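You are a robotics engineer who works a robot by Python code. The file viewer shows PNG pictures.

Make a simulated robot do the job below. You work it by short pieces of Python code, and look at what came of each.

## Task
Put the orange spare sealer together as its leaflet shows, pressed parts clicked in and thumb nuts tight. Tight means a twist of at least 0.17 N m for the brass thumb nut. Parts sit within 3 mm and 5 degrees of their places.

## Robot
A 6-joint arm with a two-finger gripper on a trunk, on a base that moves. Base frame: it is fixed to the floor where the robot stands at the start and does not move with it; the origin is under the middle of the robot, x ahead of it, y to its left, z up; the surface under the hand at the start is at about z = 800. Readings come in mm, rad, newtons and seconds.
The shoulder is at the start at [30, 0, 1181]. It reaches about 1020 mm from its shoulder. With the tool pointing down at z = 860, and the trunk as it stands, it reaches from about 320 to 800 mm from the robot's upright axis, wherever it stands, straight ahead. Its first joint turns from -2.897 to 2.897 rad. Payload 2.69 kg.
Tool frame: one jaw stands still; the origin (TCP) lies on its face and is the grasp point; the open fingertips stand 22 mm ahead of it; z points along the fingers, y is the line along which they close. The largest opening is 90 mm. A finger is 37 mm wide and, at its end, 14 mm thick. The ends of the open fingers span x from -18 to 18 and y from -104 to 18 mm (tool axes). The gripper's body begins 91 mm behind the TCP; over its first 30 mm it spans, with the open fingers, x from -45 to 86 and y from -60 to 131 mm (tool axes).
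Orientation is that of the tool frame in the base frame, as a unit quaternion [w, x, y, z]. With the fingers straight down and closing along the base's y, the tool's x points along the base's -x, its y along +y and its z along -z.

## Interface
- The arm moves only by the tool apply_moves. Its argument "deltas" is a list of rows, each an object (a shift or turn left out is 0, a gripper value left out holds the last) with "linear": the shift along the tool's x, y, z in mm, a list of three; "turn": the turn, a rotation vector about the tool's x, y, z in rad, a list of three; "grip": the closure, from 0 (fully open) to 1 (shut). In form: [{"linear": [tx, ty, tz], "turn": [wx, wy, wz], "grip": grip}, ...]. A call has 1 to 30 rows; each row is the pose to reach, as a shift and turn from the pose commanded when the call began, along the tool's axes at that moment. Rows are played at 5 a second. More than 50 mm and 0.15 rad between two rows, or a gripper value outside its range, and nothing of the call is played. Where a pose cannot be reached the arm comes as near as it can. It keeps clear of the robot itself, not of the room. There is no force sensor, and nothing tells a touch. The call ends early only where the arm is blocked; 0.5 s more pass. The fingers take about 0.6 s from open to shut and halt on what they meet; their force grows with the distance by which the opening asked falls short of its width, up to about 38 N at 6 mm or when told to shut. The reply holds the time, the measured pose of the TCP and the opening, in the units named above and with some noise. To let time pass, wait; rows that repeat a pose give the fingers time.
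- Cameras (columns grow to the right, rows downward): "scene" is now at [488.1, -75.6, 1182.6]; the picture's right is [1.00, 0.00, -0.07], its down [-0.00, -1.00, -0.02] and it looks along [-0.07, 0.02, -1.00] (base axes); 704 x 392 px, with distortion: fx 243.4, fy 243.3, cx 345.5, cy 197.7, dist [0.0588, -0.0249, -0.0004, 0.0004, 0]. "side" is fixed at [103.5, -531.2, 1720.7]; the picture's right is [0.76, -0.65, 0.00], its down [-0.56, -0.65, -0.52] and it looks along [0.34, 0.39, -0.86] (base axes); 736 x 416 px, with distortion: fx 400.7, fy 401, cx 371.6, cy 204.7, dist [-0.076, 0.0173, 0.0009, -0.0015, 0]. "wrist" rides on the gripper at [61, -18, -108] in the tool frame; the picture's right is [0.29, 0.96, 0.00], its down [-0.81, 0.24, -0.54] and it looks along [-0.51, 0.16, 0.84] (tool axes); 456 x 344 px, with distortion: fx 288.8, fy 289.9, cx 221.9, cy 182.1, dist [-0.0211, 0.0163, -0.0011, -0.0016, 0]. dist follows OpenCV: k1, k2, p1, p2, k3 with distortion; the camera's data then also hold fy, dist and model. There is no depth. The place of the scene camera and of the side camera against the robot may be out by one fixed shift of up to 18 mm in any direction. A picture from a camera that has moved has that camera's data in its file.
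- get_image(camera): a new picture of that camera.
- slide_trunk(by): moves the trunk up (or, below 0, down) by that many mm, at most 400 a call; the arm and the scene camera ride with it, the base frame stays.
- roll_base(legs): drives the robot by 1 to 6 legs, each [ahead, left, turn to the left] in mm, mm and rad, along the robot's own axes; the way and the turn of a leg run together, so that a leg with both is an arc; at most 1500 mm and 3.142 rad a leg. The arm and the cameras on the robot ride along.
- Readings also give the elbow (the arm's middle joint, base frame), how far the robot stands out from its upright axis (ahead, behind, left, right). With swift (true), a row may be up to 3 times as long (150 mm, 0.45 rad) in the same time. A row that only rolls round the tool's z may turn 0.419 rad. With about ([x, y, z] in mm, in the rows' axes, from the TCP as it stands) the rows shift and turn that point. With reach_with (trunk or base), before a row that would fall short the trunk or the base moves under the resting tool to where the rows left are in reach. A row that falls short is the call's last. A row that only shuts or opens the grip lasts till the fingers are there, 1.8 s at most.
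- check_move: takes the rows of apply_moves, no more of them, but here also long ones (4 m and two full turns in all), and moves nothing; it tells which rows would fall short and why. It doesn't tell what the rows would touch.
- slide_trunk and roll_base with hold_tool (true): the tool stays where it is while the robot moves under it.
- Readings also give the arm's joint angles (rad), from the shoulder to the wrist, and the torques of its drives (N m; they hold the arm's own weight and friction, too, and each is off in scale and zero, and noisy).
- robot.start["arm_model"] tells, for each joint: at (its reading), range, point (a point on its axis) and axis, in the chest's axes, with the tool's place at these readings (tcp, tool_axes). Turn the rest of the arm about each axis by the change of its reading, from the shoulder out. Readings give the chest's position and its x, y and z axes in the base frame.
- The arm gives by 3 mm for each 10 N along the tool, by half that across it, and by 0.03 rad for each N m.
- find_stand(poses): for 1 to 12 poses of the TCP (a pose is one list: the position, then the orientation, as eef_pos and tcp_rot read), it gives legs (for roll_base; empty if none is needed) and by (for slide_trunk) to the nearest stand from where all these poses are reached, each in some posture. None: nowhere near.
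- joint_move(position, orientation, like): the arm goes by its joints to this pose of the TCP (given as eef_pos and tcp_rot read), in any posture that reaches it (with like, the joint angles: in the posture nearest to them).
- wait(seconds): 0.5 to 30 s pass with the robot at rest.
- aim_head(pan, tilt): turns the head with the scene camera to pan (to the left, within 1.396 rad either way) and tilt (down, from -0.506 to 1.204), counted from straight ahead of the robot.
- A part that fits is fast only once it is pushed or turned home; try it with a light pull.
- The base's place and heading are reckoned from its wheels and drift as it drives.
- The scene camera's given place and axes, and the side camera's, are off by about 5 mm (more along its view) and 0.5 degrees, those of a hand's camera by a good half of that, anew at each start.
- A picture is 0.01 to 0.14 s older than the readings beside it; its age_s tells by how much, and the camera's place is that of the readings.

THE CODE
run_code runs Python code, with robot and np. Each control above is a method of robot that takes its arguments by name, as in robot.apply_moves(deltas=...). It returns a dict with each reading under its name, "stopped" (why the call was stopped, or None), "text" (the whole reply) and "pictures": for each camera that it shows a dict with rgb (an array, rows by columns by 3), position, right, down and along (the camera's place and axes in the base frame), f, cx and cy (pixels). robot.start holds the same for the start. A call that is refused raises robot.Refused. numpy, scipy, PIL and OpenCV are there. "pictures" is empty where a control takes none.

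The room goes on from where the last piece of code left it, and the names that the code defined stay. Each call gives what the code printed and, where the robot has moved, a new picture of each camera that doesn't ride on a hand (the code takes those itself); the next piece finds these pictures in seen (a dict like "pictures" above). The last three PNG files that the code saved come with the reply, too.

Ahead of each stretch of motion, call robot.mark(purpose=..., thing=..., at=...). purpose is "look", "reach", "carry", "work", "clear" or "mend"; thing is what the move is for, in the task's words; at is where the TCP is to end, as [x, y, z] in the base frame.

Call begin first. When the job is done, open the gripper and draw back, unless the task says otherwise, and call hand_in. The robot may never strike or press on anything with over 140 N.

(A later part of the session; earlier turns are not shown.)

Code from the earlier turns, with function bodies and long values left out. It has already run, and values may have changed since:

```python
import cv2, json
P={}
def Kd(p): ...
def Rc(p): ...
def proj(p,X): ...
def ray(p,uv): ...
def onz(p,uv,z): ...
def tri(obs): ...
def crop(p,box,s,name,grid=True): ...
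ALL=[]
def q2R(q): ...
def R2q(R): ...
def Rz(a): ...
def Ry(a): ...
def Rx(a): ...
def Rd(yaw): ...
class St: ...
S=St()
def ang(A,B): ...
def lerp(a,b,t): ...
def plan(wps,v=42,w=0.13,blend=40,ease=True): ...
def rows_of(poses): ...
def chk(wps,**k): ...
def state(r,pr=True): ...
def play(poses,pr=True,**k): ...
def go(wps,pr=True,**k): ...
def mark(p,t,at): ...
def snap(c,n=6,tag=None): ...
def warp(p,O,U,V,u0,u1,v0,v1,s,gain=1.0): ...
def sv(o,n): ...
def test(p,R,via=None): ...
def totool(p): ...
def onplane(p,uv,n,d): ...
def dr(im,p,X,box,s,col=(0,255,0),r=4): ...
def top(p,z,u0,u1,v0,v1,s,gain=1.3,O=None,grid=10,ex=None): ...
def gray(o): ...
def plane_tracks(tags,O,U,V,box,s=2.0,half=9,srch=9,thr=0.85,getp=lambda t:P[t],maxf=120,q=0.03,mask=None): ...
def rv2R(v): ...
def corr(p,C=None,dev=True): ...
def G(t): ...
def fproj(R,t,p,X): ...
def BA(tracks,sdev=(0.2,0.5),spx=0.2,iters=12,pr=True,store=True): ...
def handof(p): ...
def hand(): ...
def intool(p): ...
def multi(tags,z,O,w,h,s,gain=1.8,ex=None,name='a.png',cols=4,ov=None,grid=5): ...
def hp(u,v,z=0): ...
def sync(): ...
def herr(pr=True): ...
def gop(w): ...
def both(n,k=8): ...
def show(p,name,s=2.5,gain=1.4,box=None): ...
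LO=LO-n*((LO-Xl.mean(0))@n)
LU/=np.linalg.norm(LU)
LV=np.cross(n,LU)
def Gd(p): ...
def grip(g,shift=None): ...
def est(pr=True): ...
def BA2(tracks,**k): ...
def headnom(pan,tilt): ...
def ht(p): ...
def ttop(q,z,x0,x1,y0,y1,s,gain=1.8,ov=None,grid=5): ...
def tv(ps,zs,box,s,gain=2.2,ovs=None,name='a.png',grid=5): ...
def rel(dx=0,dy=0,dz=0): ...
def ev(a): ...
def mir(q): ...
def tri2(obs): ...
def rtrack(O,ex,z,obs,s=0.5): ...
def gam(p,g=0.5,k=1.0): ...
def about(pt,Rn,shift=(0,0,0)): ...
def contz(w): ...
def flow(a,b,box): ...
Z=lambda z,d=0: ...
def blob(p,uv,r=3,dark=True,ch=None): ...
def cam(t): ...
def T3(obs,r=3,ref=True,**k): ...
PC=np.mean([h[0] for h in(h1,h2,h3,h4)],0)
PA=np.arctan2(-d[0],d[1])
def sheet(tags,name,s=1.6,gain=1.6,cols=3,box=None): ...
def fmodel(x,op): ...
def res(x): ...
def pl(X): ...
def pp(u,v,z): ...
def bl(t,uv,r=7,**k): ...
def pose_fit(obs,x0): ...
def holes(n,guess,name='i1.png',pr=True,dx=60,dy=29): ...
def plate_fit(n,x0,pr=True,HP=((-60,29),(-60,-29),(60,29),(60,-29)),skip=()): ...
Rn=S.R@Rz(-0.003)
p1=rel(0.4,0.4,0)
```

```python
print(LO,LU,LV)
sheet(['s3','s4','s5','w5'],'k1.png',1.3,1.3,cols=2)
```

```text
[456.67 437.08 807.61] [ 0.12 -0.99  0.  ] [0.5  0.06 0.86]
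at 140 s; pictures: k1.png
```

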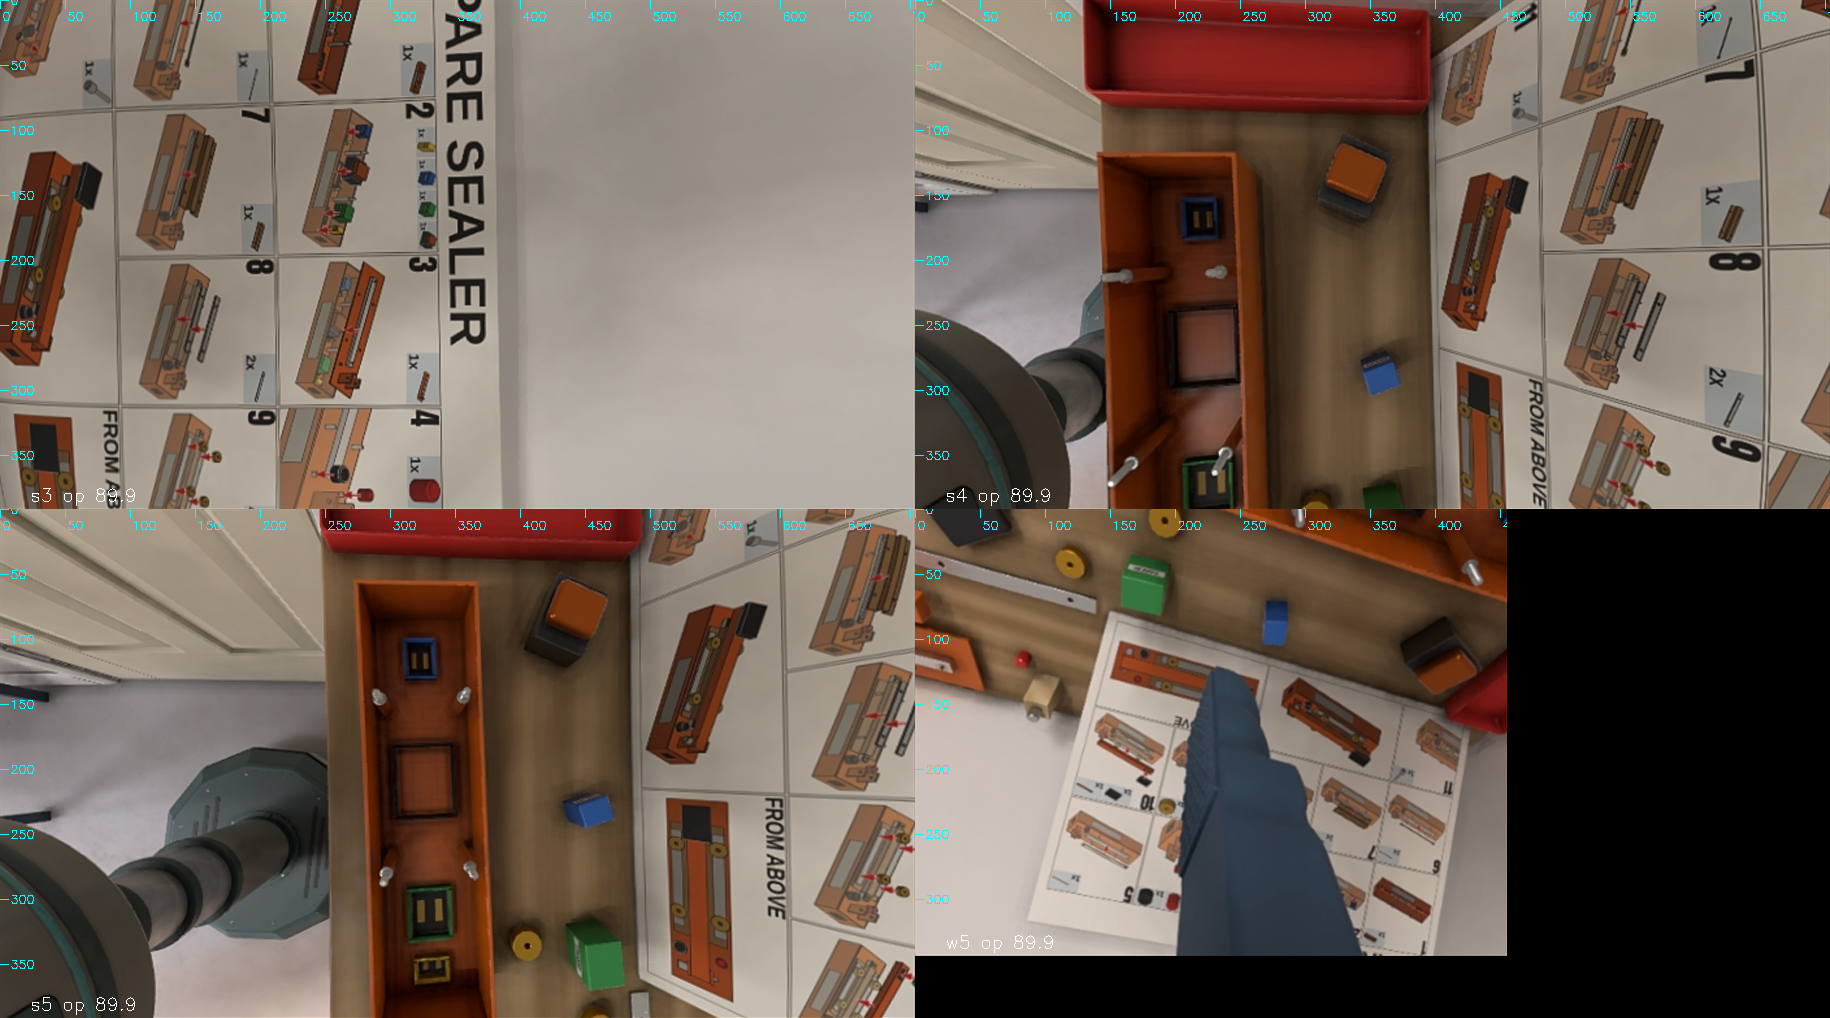

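```python
a=warp(P['s3'],LO,LU,LV,230,350,160,270,7,1.6); b=warp(P['s5'],LO,LU,LV,240,420,0,110,7,1.7); sv(np.hstack([a,b]),'k1.png')
ims=[]
def look(X,tags,r=22,s=5,gain=1.6,name='k2.png',cols=6):
    ims=[]
    for t in tags:
        q=cam(t); uv=proj(q,X)[0]; d=np.linalg.norm(np.array(X)-q['position']); rr=int(max(8,r*q['f']/d*1.2)); sc=2*r*s/(2*rr)
        x0,y0=int(uv[0])-rr,int(uv[1])-rr
        M=np.array([[sc,0,-(x0-0.5)*sc-0.5],[0,sc,-(y0-0.5)*sc-0.5]]); o=cv2.warpAffine(q['rgb'],M,(2*r*s,2*r*s),flags=cv2.INTER_CUBIC)
        o=np.ascontiguousarray(np.clip(o*gain,0,255).astype(np.uint8)); st=5 if rr<25 else 10
        for u in range(-(-x0//st)*st,x0+2*rr,st):
            X_=int((u-x0+0.5)*sc); cv2.line(o,(X_,0),(X_,6),(0,255,255),1); cv2.putText(o,str(u),(X_+1,16),0,0.33,(0,255,255),1)
        for v in range(-(-y0//st)*st,y0+2*rr,st):
            Y_=int((v-y0+0.5)*sc); cv2.line(o,(0,Y_),(6,Y_),(0,255,255),1); cv2.putText(o,str(v),(8,Y_+4),0,0.33,(0,255,255),1)
        cv2.putText(o,t,(35,o.shape[0]-6),0,0.5,(255,255,255),1); ims.append(o)
    c=min(cols,len(ims))
    while len(ims)%c: ims.append(np.zeros_like(ims[0]))
    sv(np.vstack([np.hstack(ims[i:i+c]) for i in range(0,len(ims),c)]),name)
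look([618,-59,810],['s0','w0','w55','s55','s56','s58'],s=7,name='k2.png')
look([475,-190,810],['s0','s1','w0','w55','s2','d54'],s=7,gain=2.5,name='k3.png')
```

```text
at 140 s; pictures: k2.png, k3.png
```

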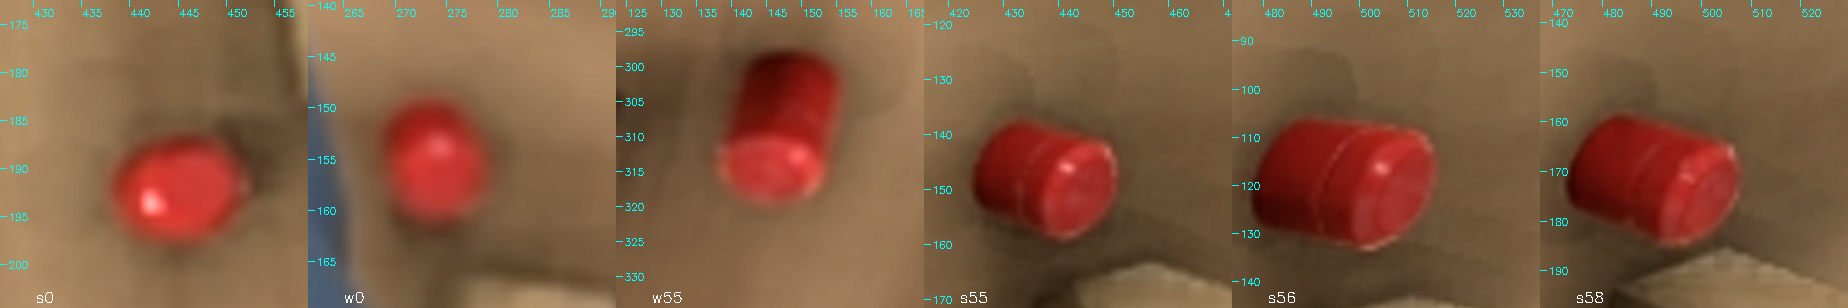

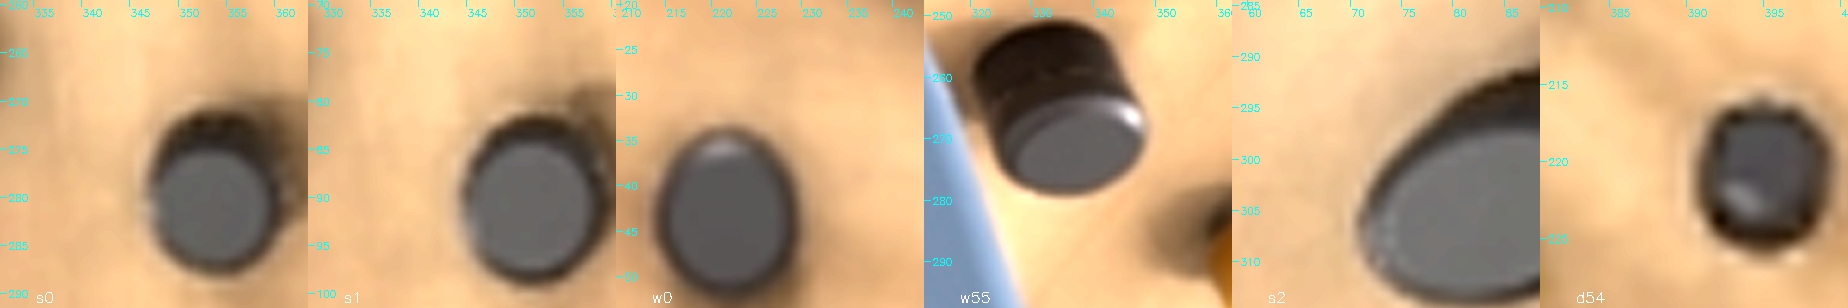

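View /workdir/runs/start0/k1.png

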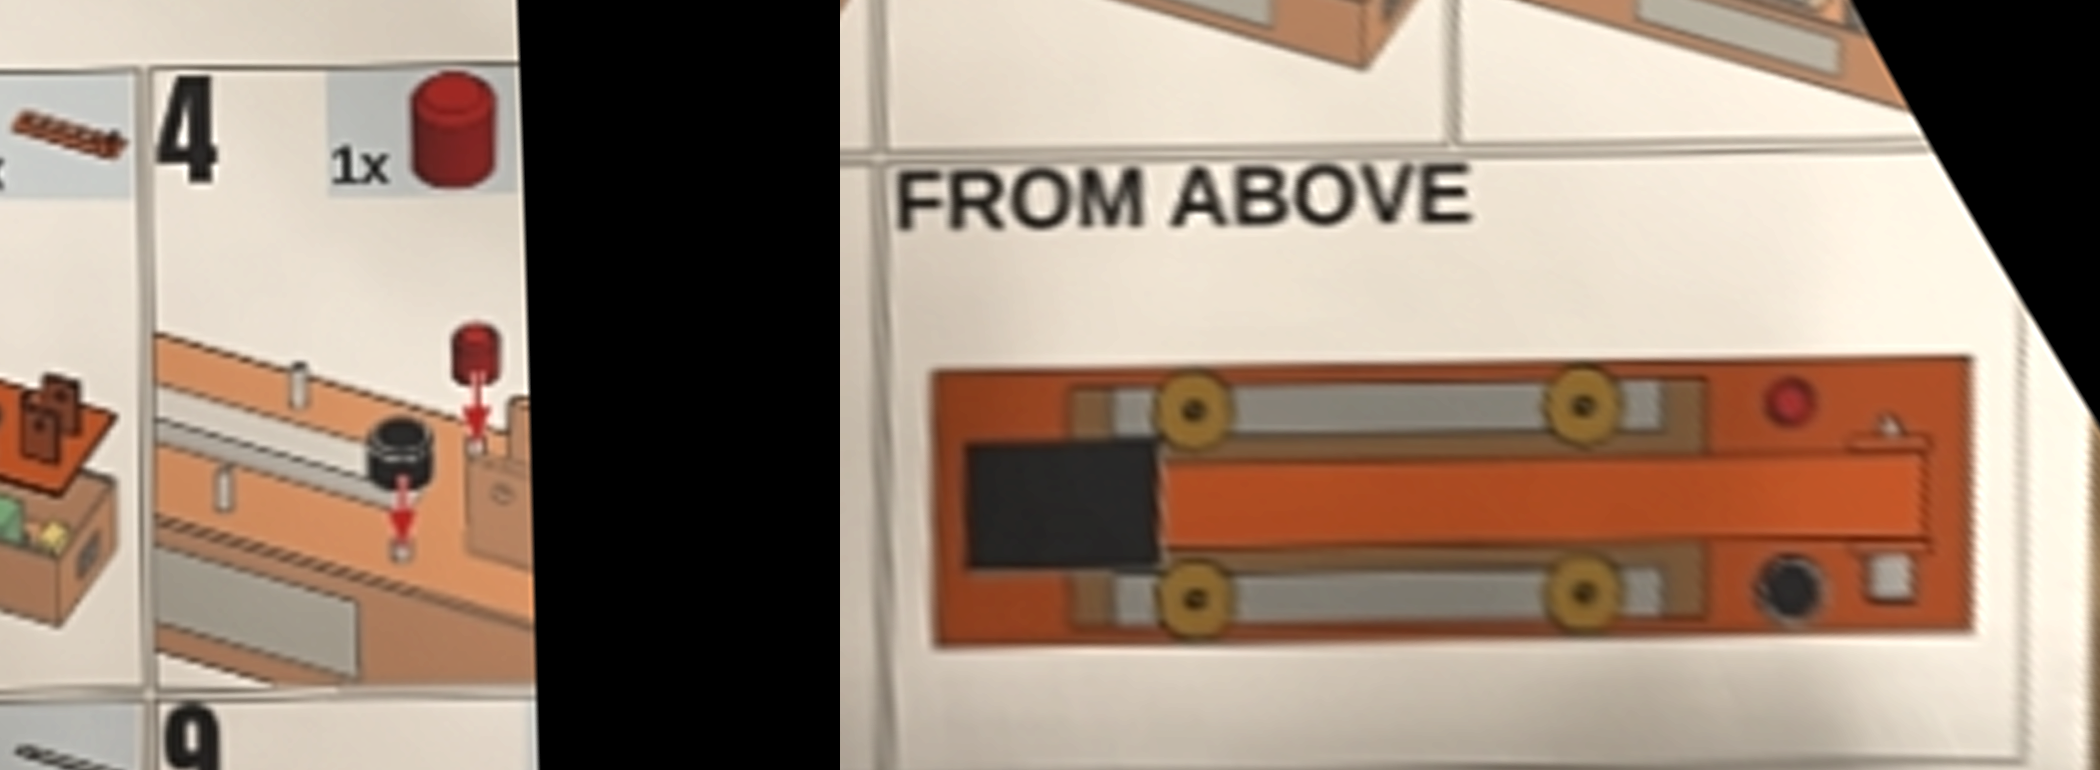

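```python
LT=T3({'s0':(446.5,192.3),'w0':(273.5,156.8),'w55':(145.5,315),'s55':(444,150),'s56':(508,121),'s58':(501.5,174.5)},ref=False); print(LT)
KT=T3({'s0':(353.2,280.7),'s1':(351.5,90.6),'w0':(221.8,44.3),'w55':(335,272)},ref=False); print(KT)
BT=T3({'s55':(503,203.5),'s56':(590,189),'s58':(577,240),'s0':(486.5,166.5)},ref=False); print('pin top',BT)
o1=multi(['s0','w0','w55','s55','s56'],LT[0][2],LT[0],25,25,7,1.5,ex=ev(PA),name=None,cols=5,ov=[('c',0,0,8)])
o2=multi(['s0','w0','w55','s55','s56'],801.5,LT[0],25,25,7,1.5,ex=ev(PA),name=None,cols=5,ov=[('c',0,0,8)])
o3=multi(['s0','s1','w0','w55','s2'],KT[0][2],KT[0],25,25,7,2.2,ex=ev(PA),name=None,cols=5,ov=[('c',0,0,10)])
o4=multi(['s0','s1','w0','w55','s2'],801.5,KT[0],25,25,7,2.2,ex=ev(PA),name=None,cols=5,ov=[('c',0,0,10)])
sv(np.vstack([o1,o2,o3,o4]),'l1.png')
multi(['s0','w0','s55','s56'],801.5,LT[0]+[20,15,0],70,70,3.2,1.5,ex=ev(PA),name='l2.png',grid=10); print(pl(LT[0]),pl(BT[0]))
```

```text
(array([620.48, -64.94, 815.36]), [0.81, 0.7, 0.79, 0.3, 0.59, 0.44])
(array([ 483.5 , -194.42,  814.84]), [0.66, 0.42, 0.8, 0.5])
pin top (array([653.98, -33.78, 858.22]), [0.42, 0.75, 0.99, 1.6])
[[-28.43 193.9  815.36]] [[  8.66 220.68 858.22]]
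at 140 s; pictures: l1.png, l2.png
```

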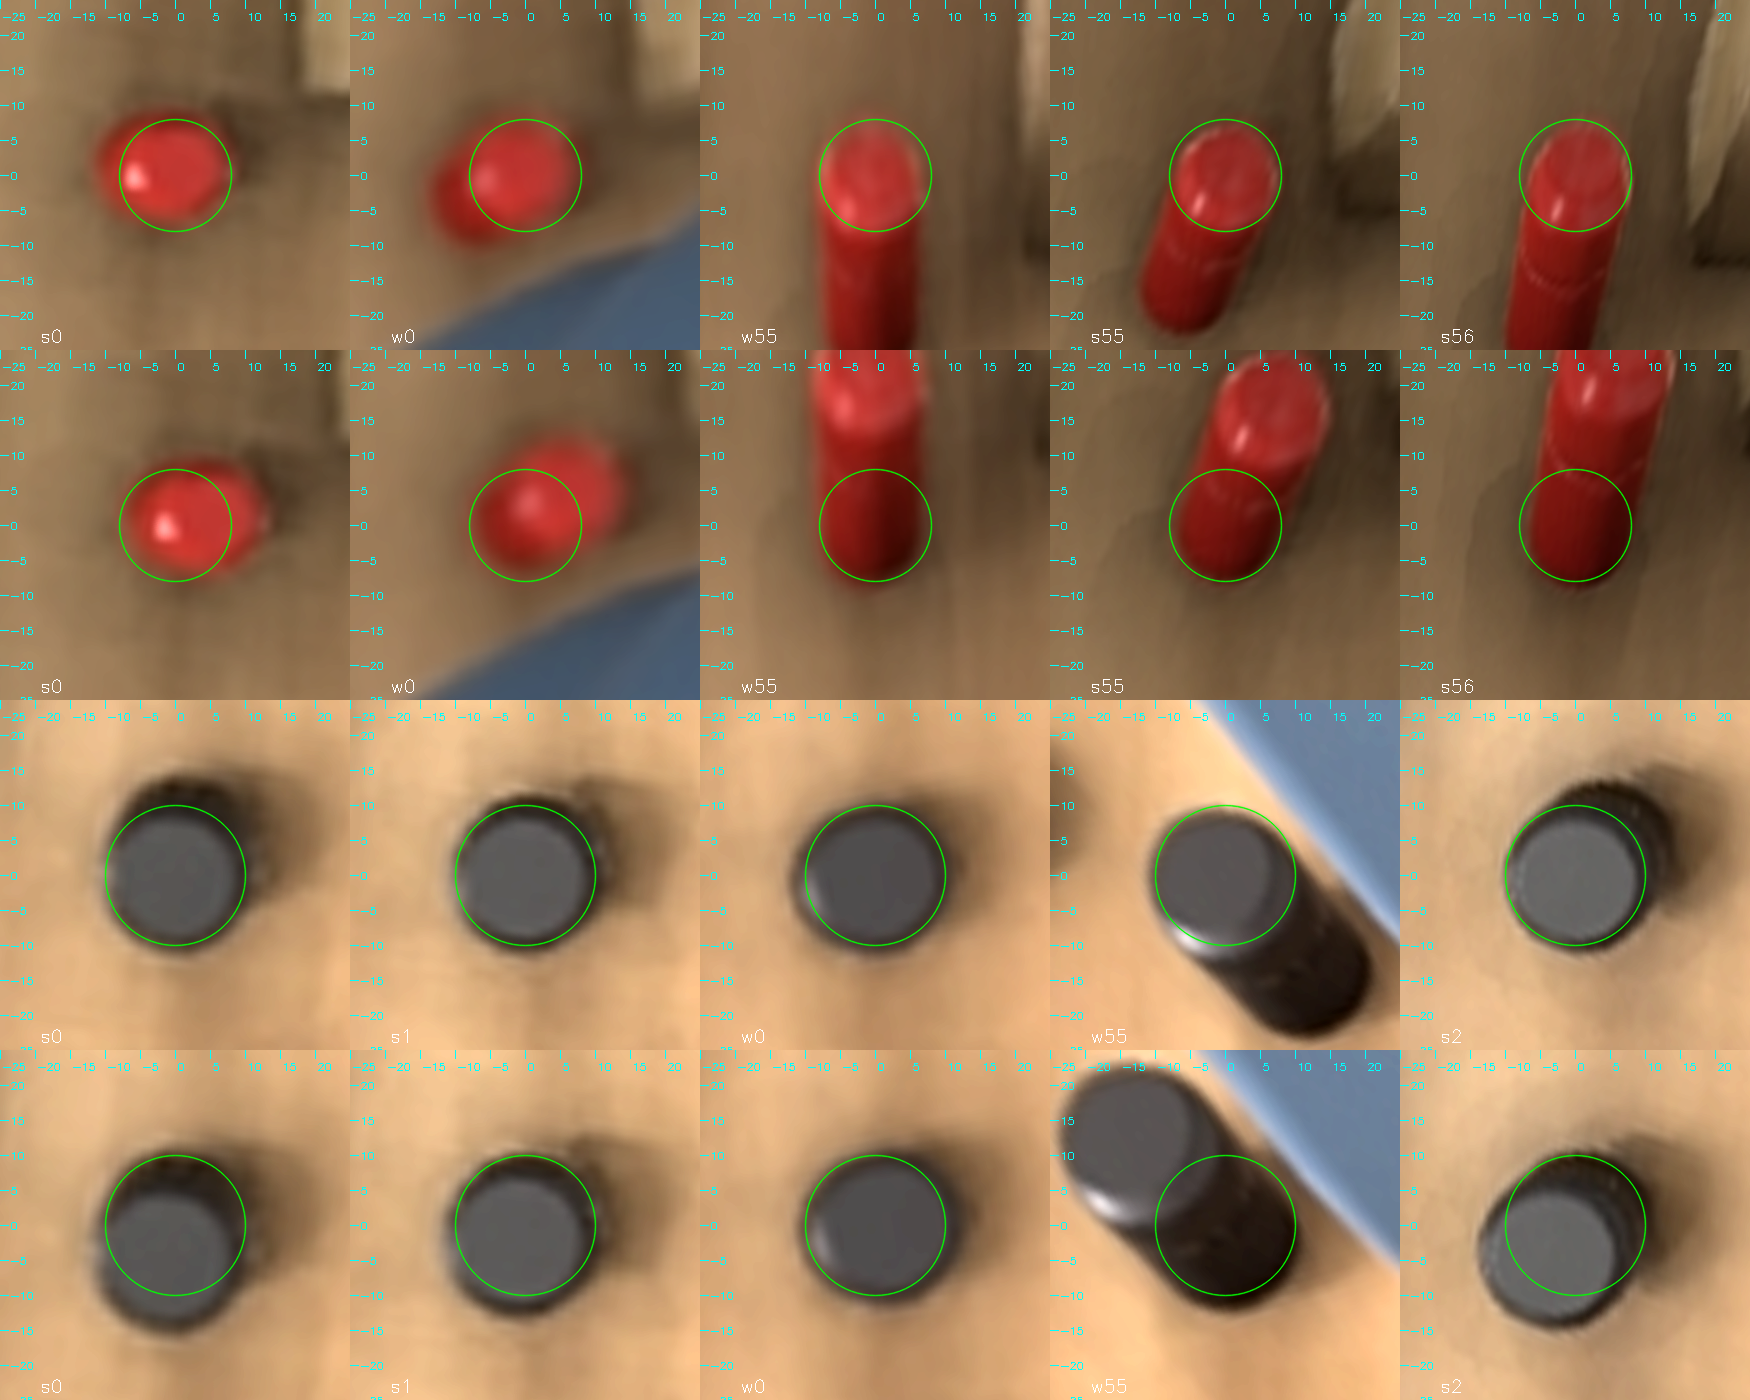

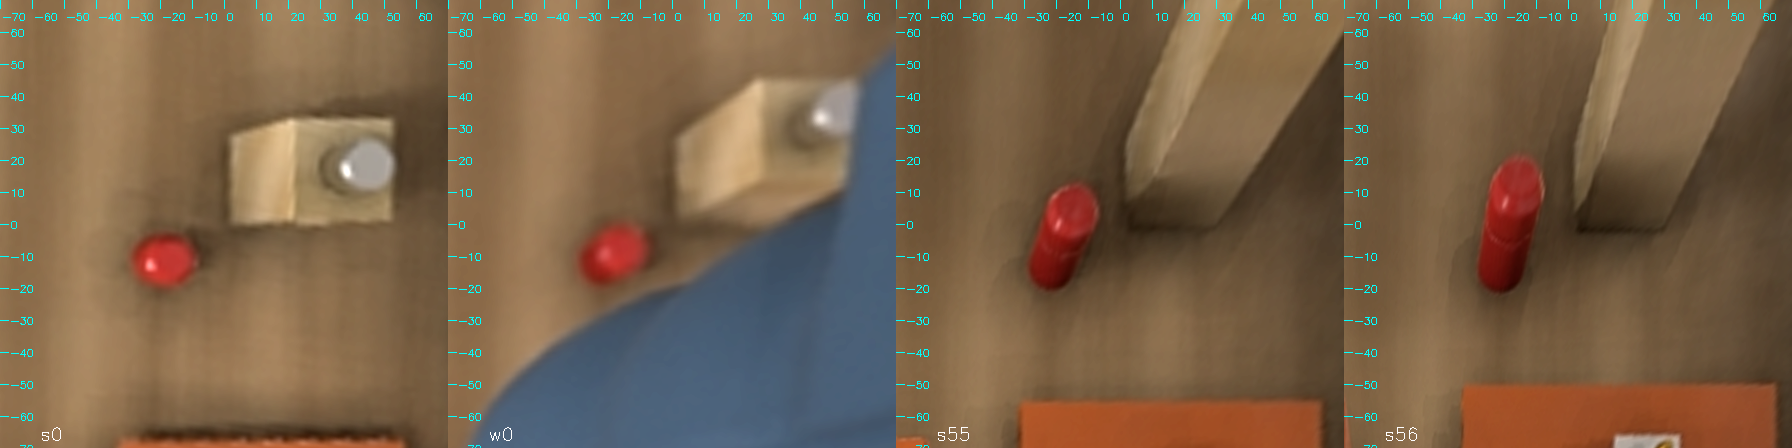

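```python
seen_=set()
for p in ALL:
    if 'rd' not in p or 'stands out' not in p['rd']: continue
    rd=p['rd']; R=q2R(rd['tcp_rot']); b=rd['robot x, y, heading']; e=np.array(rd['eef_pos']); so=rd['stands out']
    for k,(dv,ext) in enumerate([(np.array([1.,0,0]),so[0]+b[0]-e[0]),(np.array([0,1.,0]),so[2]+b[1]-e[1]),(np.array([0,-1.,0]),so[3]-b[1]+e[1])]):
        if [so[0],so[2],so[3]][k]<=272: continue
        d=R.T@dv; key=(round(np.degrees(np.arctan2(d[1],d[0]))/4),round(rd['opening']/15),round(rd['head pan, tilt'][0],1),round(rd['head pan, tilt'][1],1))
        if key in seen_: continue
        seen_.add(key); print(p['tag'],'dir in tool',np.round(d,2),'az %.0f'%np.degrees(np.arctan2(d[1],d[0])),'ext %.0f'%ext,'op',rd['opening'],rd['head pan, tilt'])
show(P['d54'],'m1.png',7,1.6,box=(220,70,340,220)); snap('side',8,'d64'); show(P['d64'],'m2.png',7,1.6,box=(170,60,330,220))
```

```text
s2 dir in tool [-1.  0. -0.] az 180 ext 86 op 89.9 [-0.599, 0.002]
s2 dir in tool [ 0. -1. -0.] az -90 ext 104 op 89.9 [-0.599, 0.002]
s3 dir in tool [-0.92 -0.12  0.38] az -173 ext 34 op 89.9 [-0.599, 0.002]
s3 dir in tool [-0.11  0.99  0.05] az 96 ext 140 op 89.9 [-0.599, 0.002]
s4 dir in tool [-0.92 -0.12  0.38] az -173 ext 34 op 89.9 [0.3, 0.002]
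s4 dir in tool [-0.11  0.99  0.04] az 96 ext 134 op 89.9 [0.3, 0.002]
s6 dir in tool [-0.92 -0.38  0.  ] az -158 ext 58 op 33.3 [0.3, 0.002]
s6 dir in tool [-0.38  0.92 -0.  ] az 112 ext 136 op 33.3 [0.3, 0.002]
w8 dir in tool [-0.92 -0.4  -0.  ] az -156 ext 58 op 31.5 [-0.499, 0.497]
w8 dir in tool [-0.4   0.92 -0.  ] az 114 ext 122 op 31.5 [-0.499, 0.497]
w9 dir in tool [-0.92 -0.4  -0.  ] az -156 ext 59 op 18.5 [-0.499, 0.497]
w9 dir in tool [-0.4   0.92 -0.  ] az 114 ext 122 op 18.5 [-0.499, 0.497]
w10 dir in tool [ 0.4  -0.92  0.  ] az -66 ext 63 op 36.2 [-0.499, 0.497]
w11 dir in tool [-0.99 -0.15 -0.  ] az -171 ext 64 op 24.5 [-0.499, 0.497]
w11 dir in tool [-0.15  0.99 -0.  ] az 99 ext 123 op 24.5 [-0.499, 0.497]
w17 dir in tool [ 0.96 -0.28 -0.  ] az -16 ext 85 op 62.3 [-0.499, 0.497]
w17 dir in tool [-0.28 -0.96 -0.  ] az -106 ext 86 op 62.3 [-0.499, 0.497]
w18 dir in tool [-0.27 -0.96  0.  ] az -106 ext 82 op 59.8 [-0.499, 0.497]
w20 dir in tool [ 0.99  0.14 -0.  ] az 8 ext 82 op 55.8 [-0.499, 0.497]
w20 dir in tool [ 0.14 -0.99 -0.  ] az -82 ext 79 op 55.8 [-0.499, 0.497]
w25 dir in tool [ 0.89 -0.46  0.  ] az -27 ext 83 op 23.4 [-0.499, 0.497]
w26 dir in tool [ 0.88 -0.47 -0.  ] az -28 ext 83 op 21.0 [-0.499, 0.497]
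w28 dir in tool [0.99 0.14 0.  ] az 8 ext 84 op 12.0 [-0.499, 0.497]
w36 dir in tool [ 0.14 -0.99 -0.  ] az -82 ext 63 op 24.2 [-0.501, 0.497]
w38 dir in tool [ 0.15 -0.99  0.  ] az -82 ext 63 op 20.3 [-0.499, 0.497]
w47 dir in tool [ 0.99  0.13 -0.  ] az 7 ext 84 op 45.7 [-0.499, 0.497]
w49 dir in tool [ 0.99  0.16 -0.  ] az 9 ext 83 op 34.4 [-0.499, 0.497]
w54 dir in tool [ 0.15 -0.99  0.  ] az -82 ext 64 op 39.6 [-0.501, 0.497]
w55 dir in tool [ 0.12 -0.99  0.  ] az -83 ext 62 op 30.4 [-0.501, 0.497]
w57 dir in tool [ 0.12 -0.99 -0.  ] az -83 ext 62 op 0.0 [-0.499, 0.497]
w58 dir in tool [ 0.12 -0.99 -0.  ] az -83 ext 78 op 59.1 [-0.499, 0.497]
w59 dir in tool [ 0.12 -0.99  0.01] az -83 ext 70 op 50.1 [-0.499, 0.497]
w61 dir in tool [-0.99 -0.14  0.  ] az -172 ext 69 op 49.6 [-0.499, 0.497]
at 140 s; pictures: m1.png, m2.png
```

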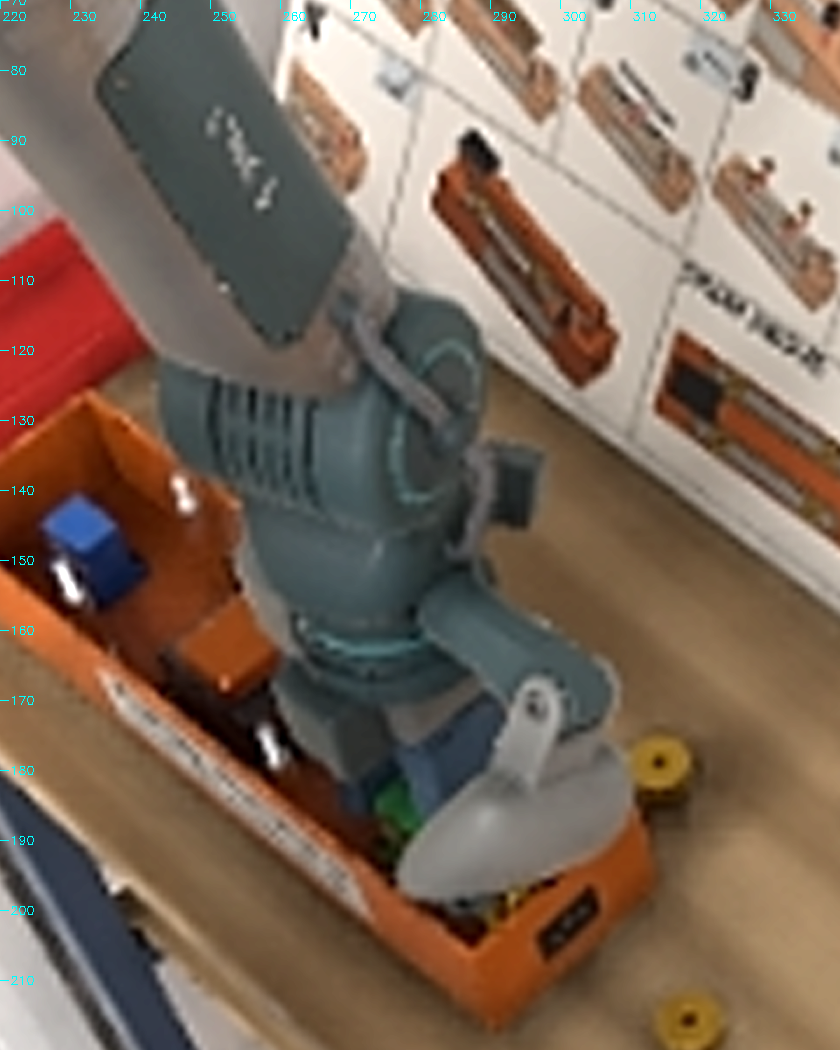

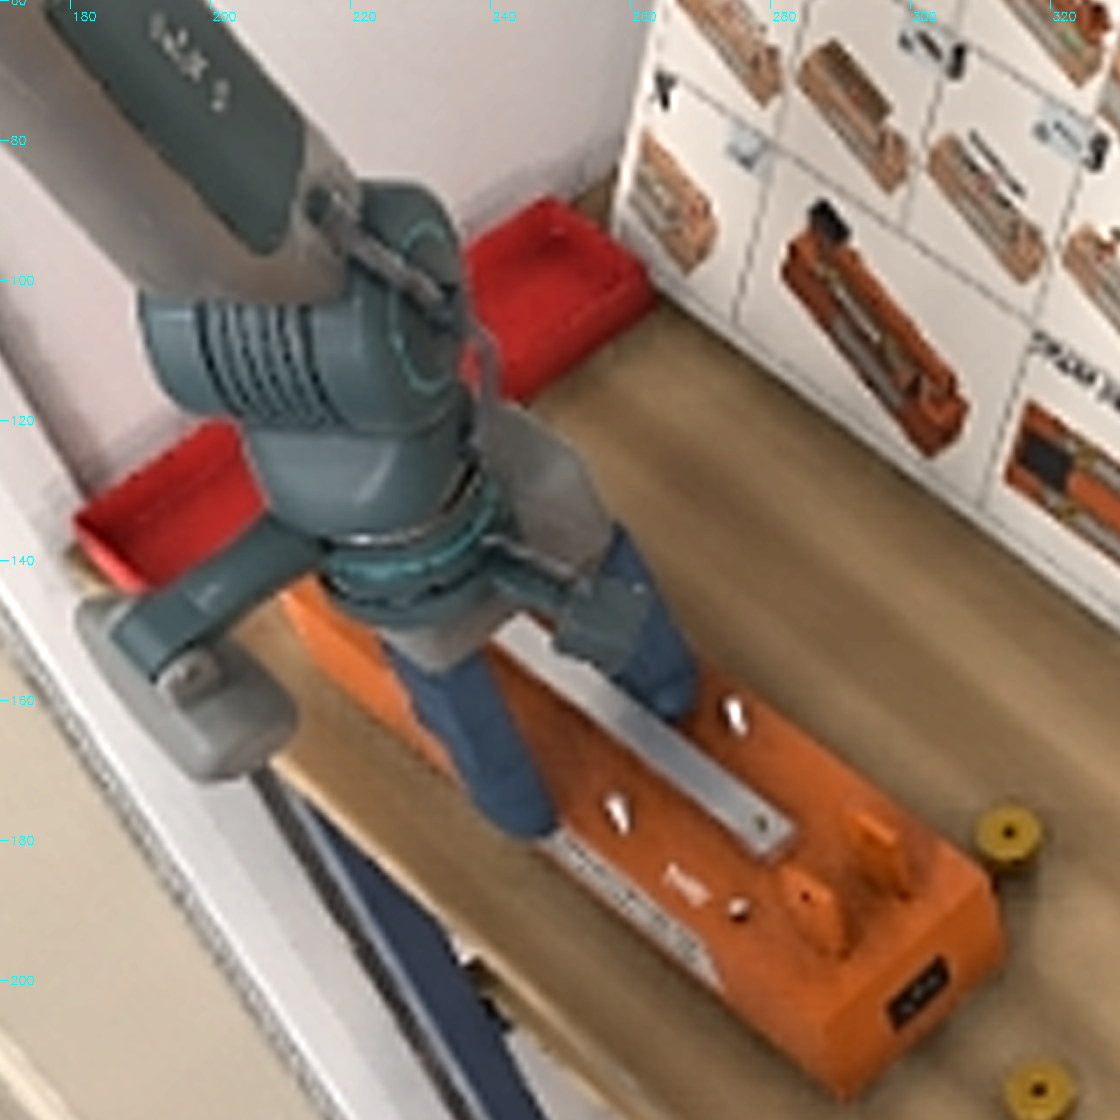

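```python
def side_in_tool(dt,wt):
    q=Gd(P[dt]); h,R=P[wt]['hand']; q=dict(q); q['position']=R.T@(q['position']-h)
    for k in('right','down','along'): q[k]=R.T@q[k]
    return q
o=[ttop(side_in_tool(a,b),z,-130,110,-90,150,2.6,1.6,grid=20) for a,b in(('d54','w53'),('d64','w64')) for z in(-75,)]
sv(np.hstack(o),'n1.png')
multi(['s1','w0',cam('d54')],813.8,PC+ev(PA+np.pi/2)*-145,50,50,6,1.6,ex=ev(PA),name='n2.png',grid=10);
multi(['s1','w0',cam('d54')],853,PC+ev(PA+np.pi/2)*-145,50,50,6,1.6,ex=ev(PA),name='n3.png',grid=10);
```

```text
at 140 s; pictures: n1.png, n2.png, n3.png
```

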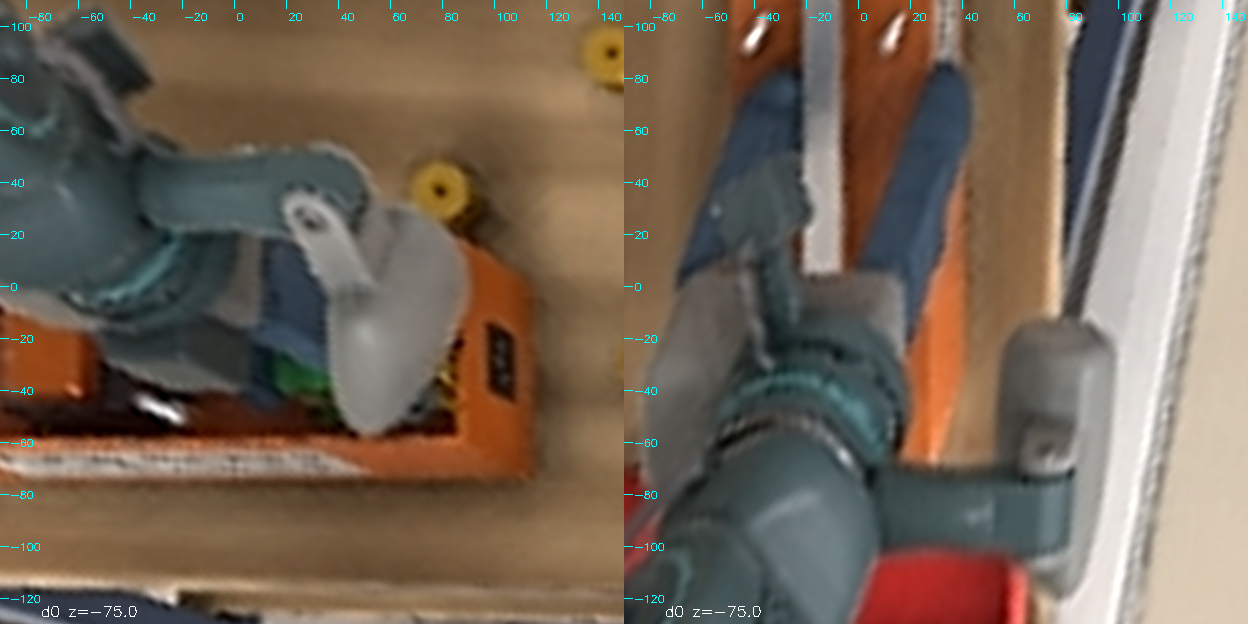

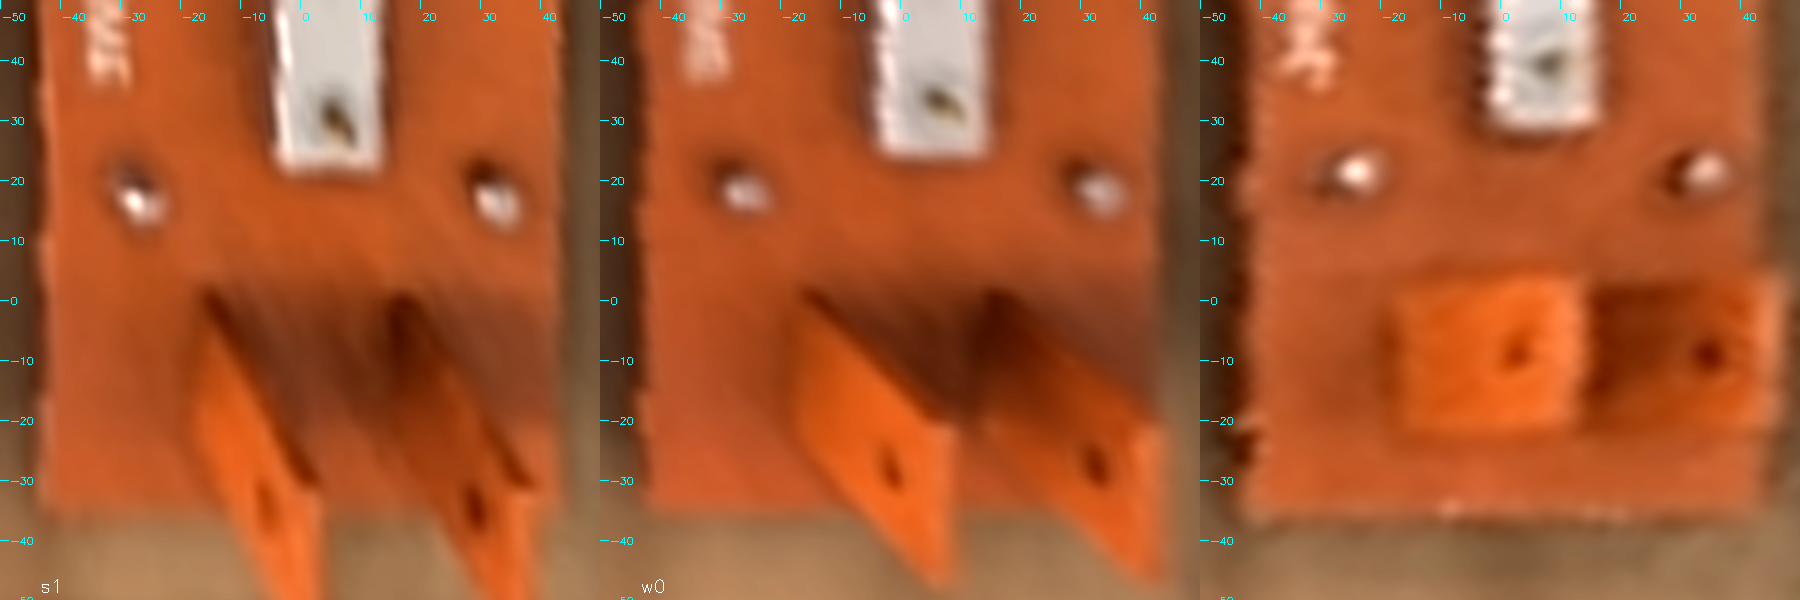

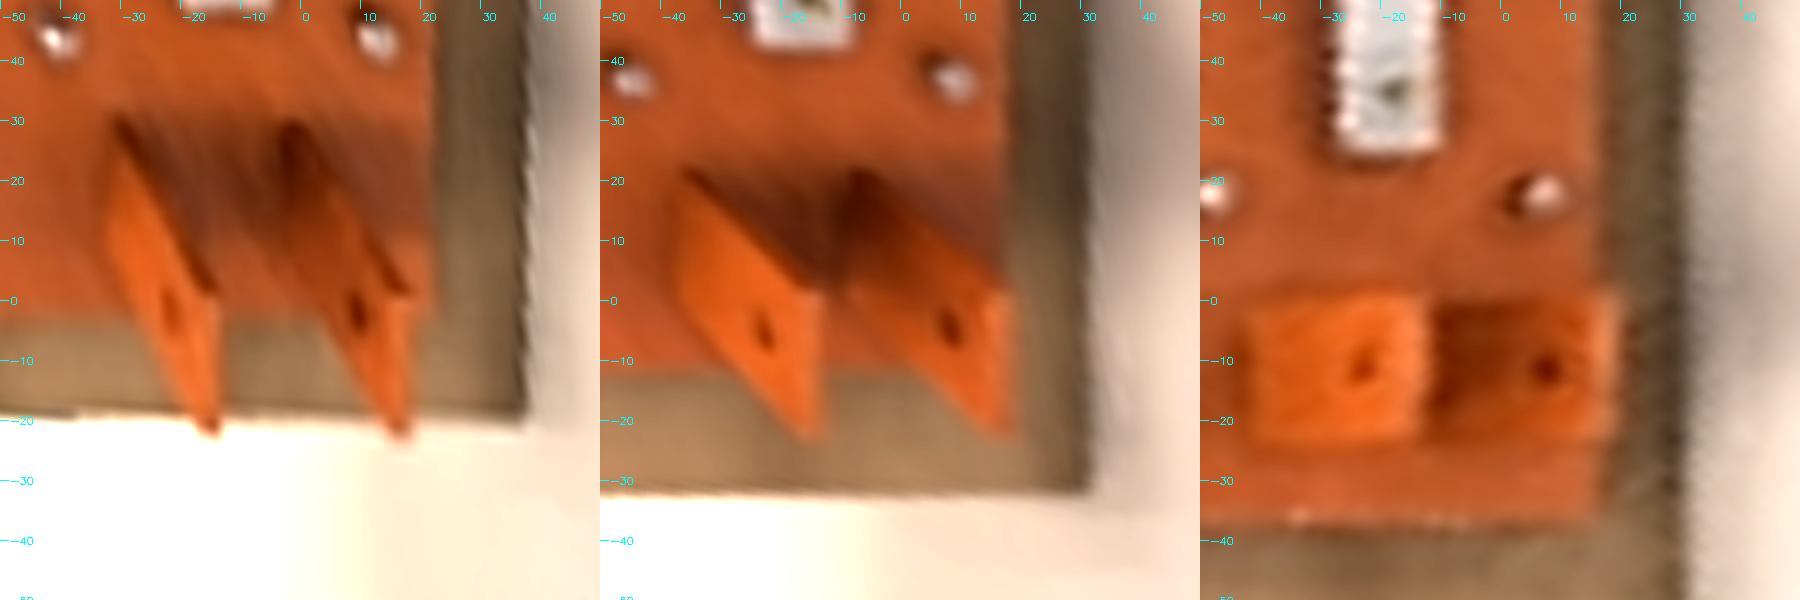

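```python
def Lof(R):
    x=R[:,0]; return Rd(np.arctan2(-x[1],-x[0]))
def lv(p,L=None):
    q=dict(ht(p)); R=p['cmd'][1]; M=(Lof(R) if L is None else L).T@R
    for k in('position','right','down','along'): q[k]=M@q[k]
    q['tag']=p['tag']; return q
def tl(ps,zs,box,s,gain=1.7,ovs=None,name='t1.png',grid=5,L=None,horiz=False):
    rows=[[ttop(lv(P[p] if isinstance(p,str) else p,L),z,*box,s,gain,ovs[i] if ovs else None,grid) for i,z in enumerate(zs)] for p in ps]
    sv(np.hstack(sum(rows,[])) if horiz else np.vstack([np.hstack(r) for r in rows]),name)
def rl(dx=0,dy=0,dz=0): return S.p+Lof(S.R)@np.array([dx,dy,dz])
TH=0.157
Ll=Rd(np.pi/2+PA-0.31); Rla=Ll@Rx(-TH)
gl=np.r_[LT[0][:2],824.7]-Ll@np.array([-8,-6.3,0])+[1.2,2.5,0.5]
mark('clear','top plate',S.p+[0,0,35])
grip(gop(58),S.R@np.array([0,1.5,0]))
p0=S.p.copy()
wps=[(p0+[0,0,42],None,None,25),(np.array([440,-75,915.]),Rla,gop(24)),(gl+Ll@[0,14,-42],Rla,gop(21)),(gl+Ll@[0,3,-24],Rla,gop(21),18)]
mark('reach','red lamp cap',gl)
chk(wps)
go(wps,blend=50)
both(65); est(); print(S.last['stands out'])
show(P['w65'],'h1.png',2.5,1.6); show(P['s65'],'h2.png',2,1.6)
```

```text
t 140.7 pos [260.1 144.1 879.4] err [ 0.48 -1.86  0.4 ] rerr [0.003, -0.003, -0.007] open 57.8 stop None 
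  q [-0.763, 0.714, 0.0, 2.105, -0.003, 0.316, -0.956] tq [-0.88, -22.66, 0.46, -4.26, 0.09, 0.04, 0.01]
every row is in reach
t 144.5 pos [609.9 -71.7 849.7] err [-1.16 -3.12  0.5 ] rerr [0.0, 0.005, -0.0] open 20.8 stop None 
  q [-0.127, 1.227, 0.0, 0.986, 0.058, 1.077, -1.286] tq [-1.23, -33.98, 0.97, -8.25, 0.12, 0.3, -0.04]
hand [610.44 -71.81 849.68] - cmd [-0.63 -3.22  0.48] cam-eef [ 1.53 -0.3  -0.06] rot mrad [1.86 1.37 0.37]
[799.0, 270.0, 270.0, 270.0]
at 144 s; pictures: scene, side, h1.png, h2.png
```

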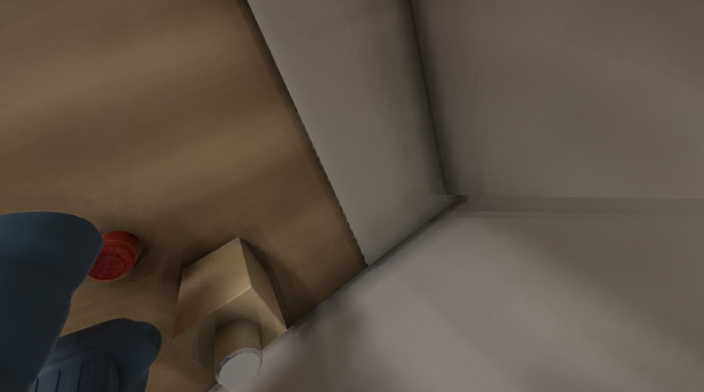

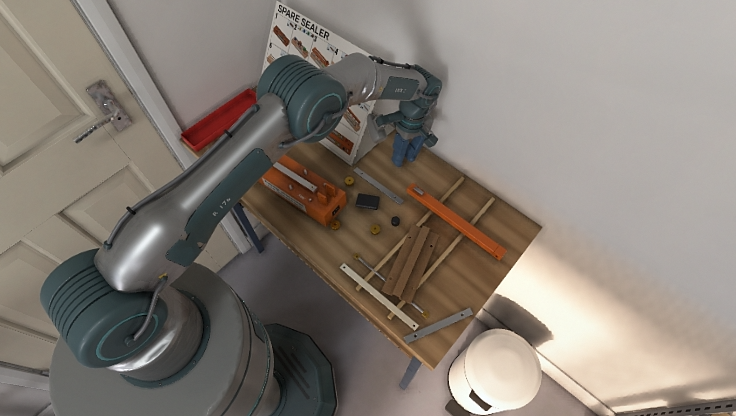

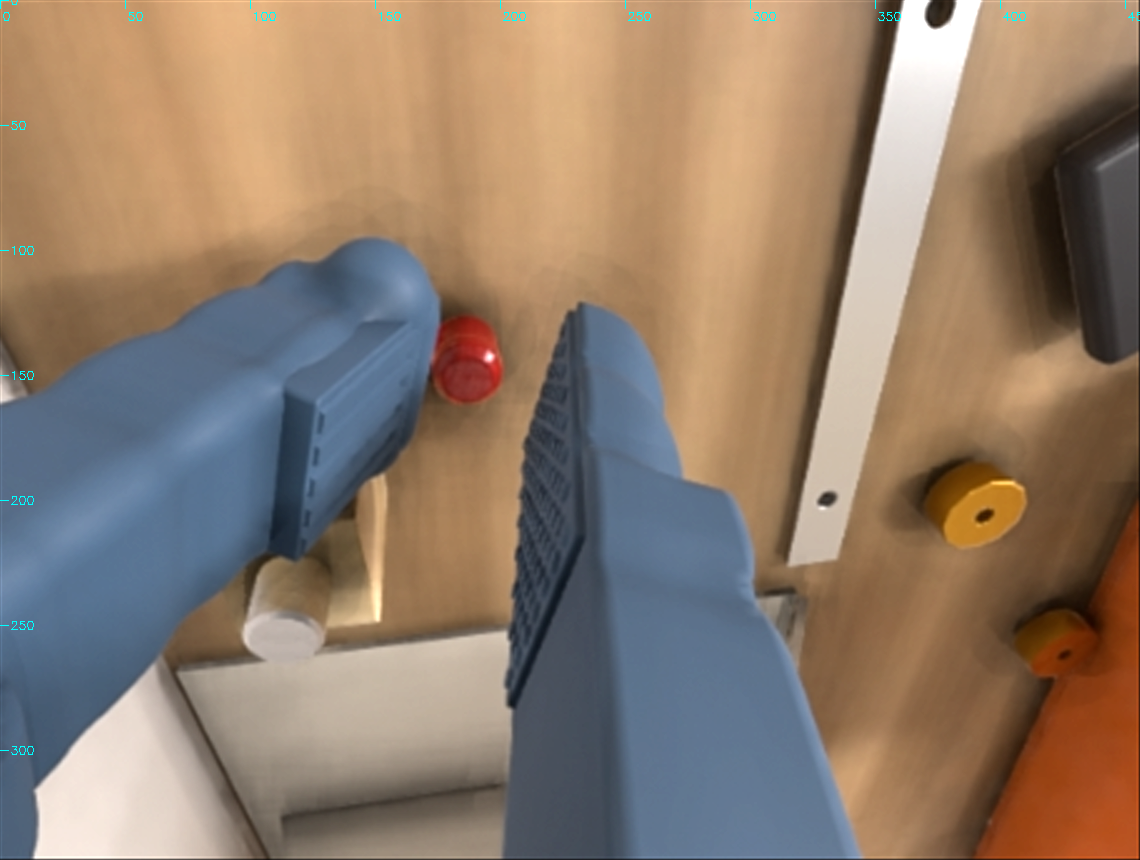

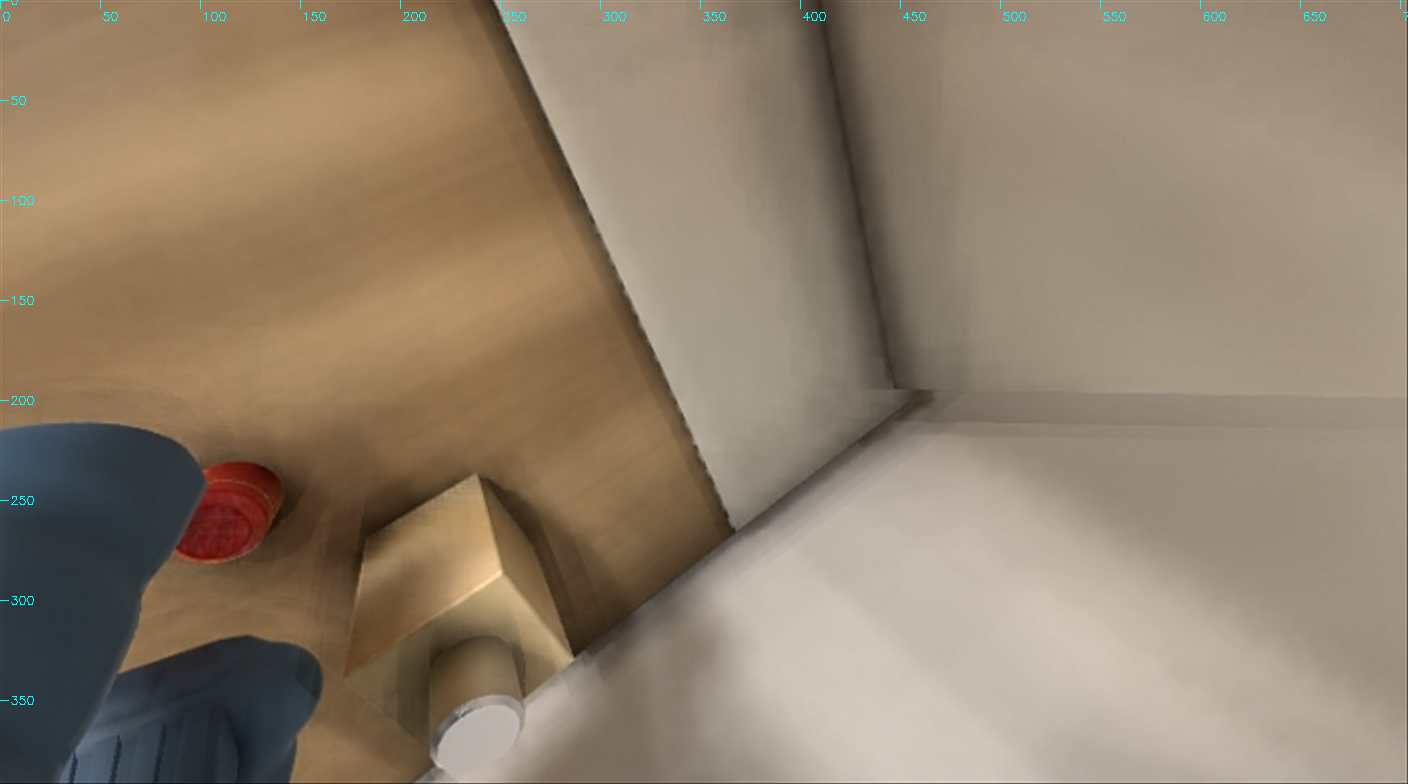

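```python
snap('side',8,'d65')
a=crop(P['d64'],(170,100,400,260),4,None); b=crop(P['d65'],(170,100,400,260),4,None); sv(np.clip(np.hstack([a,b])*1.5,0,255).astype(np.uint8),'o1.png')
multi([cam('d64'),cam('d65')],864,(360,100),200,260,2,1.5,ex=ev(0),name='o2.png',grid=20);
```

```text
at 144 s; pictures: o1.png, o2.png
```

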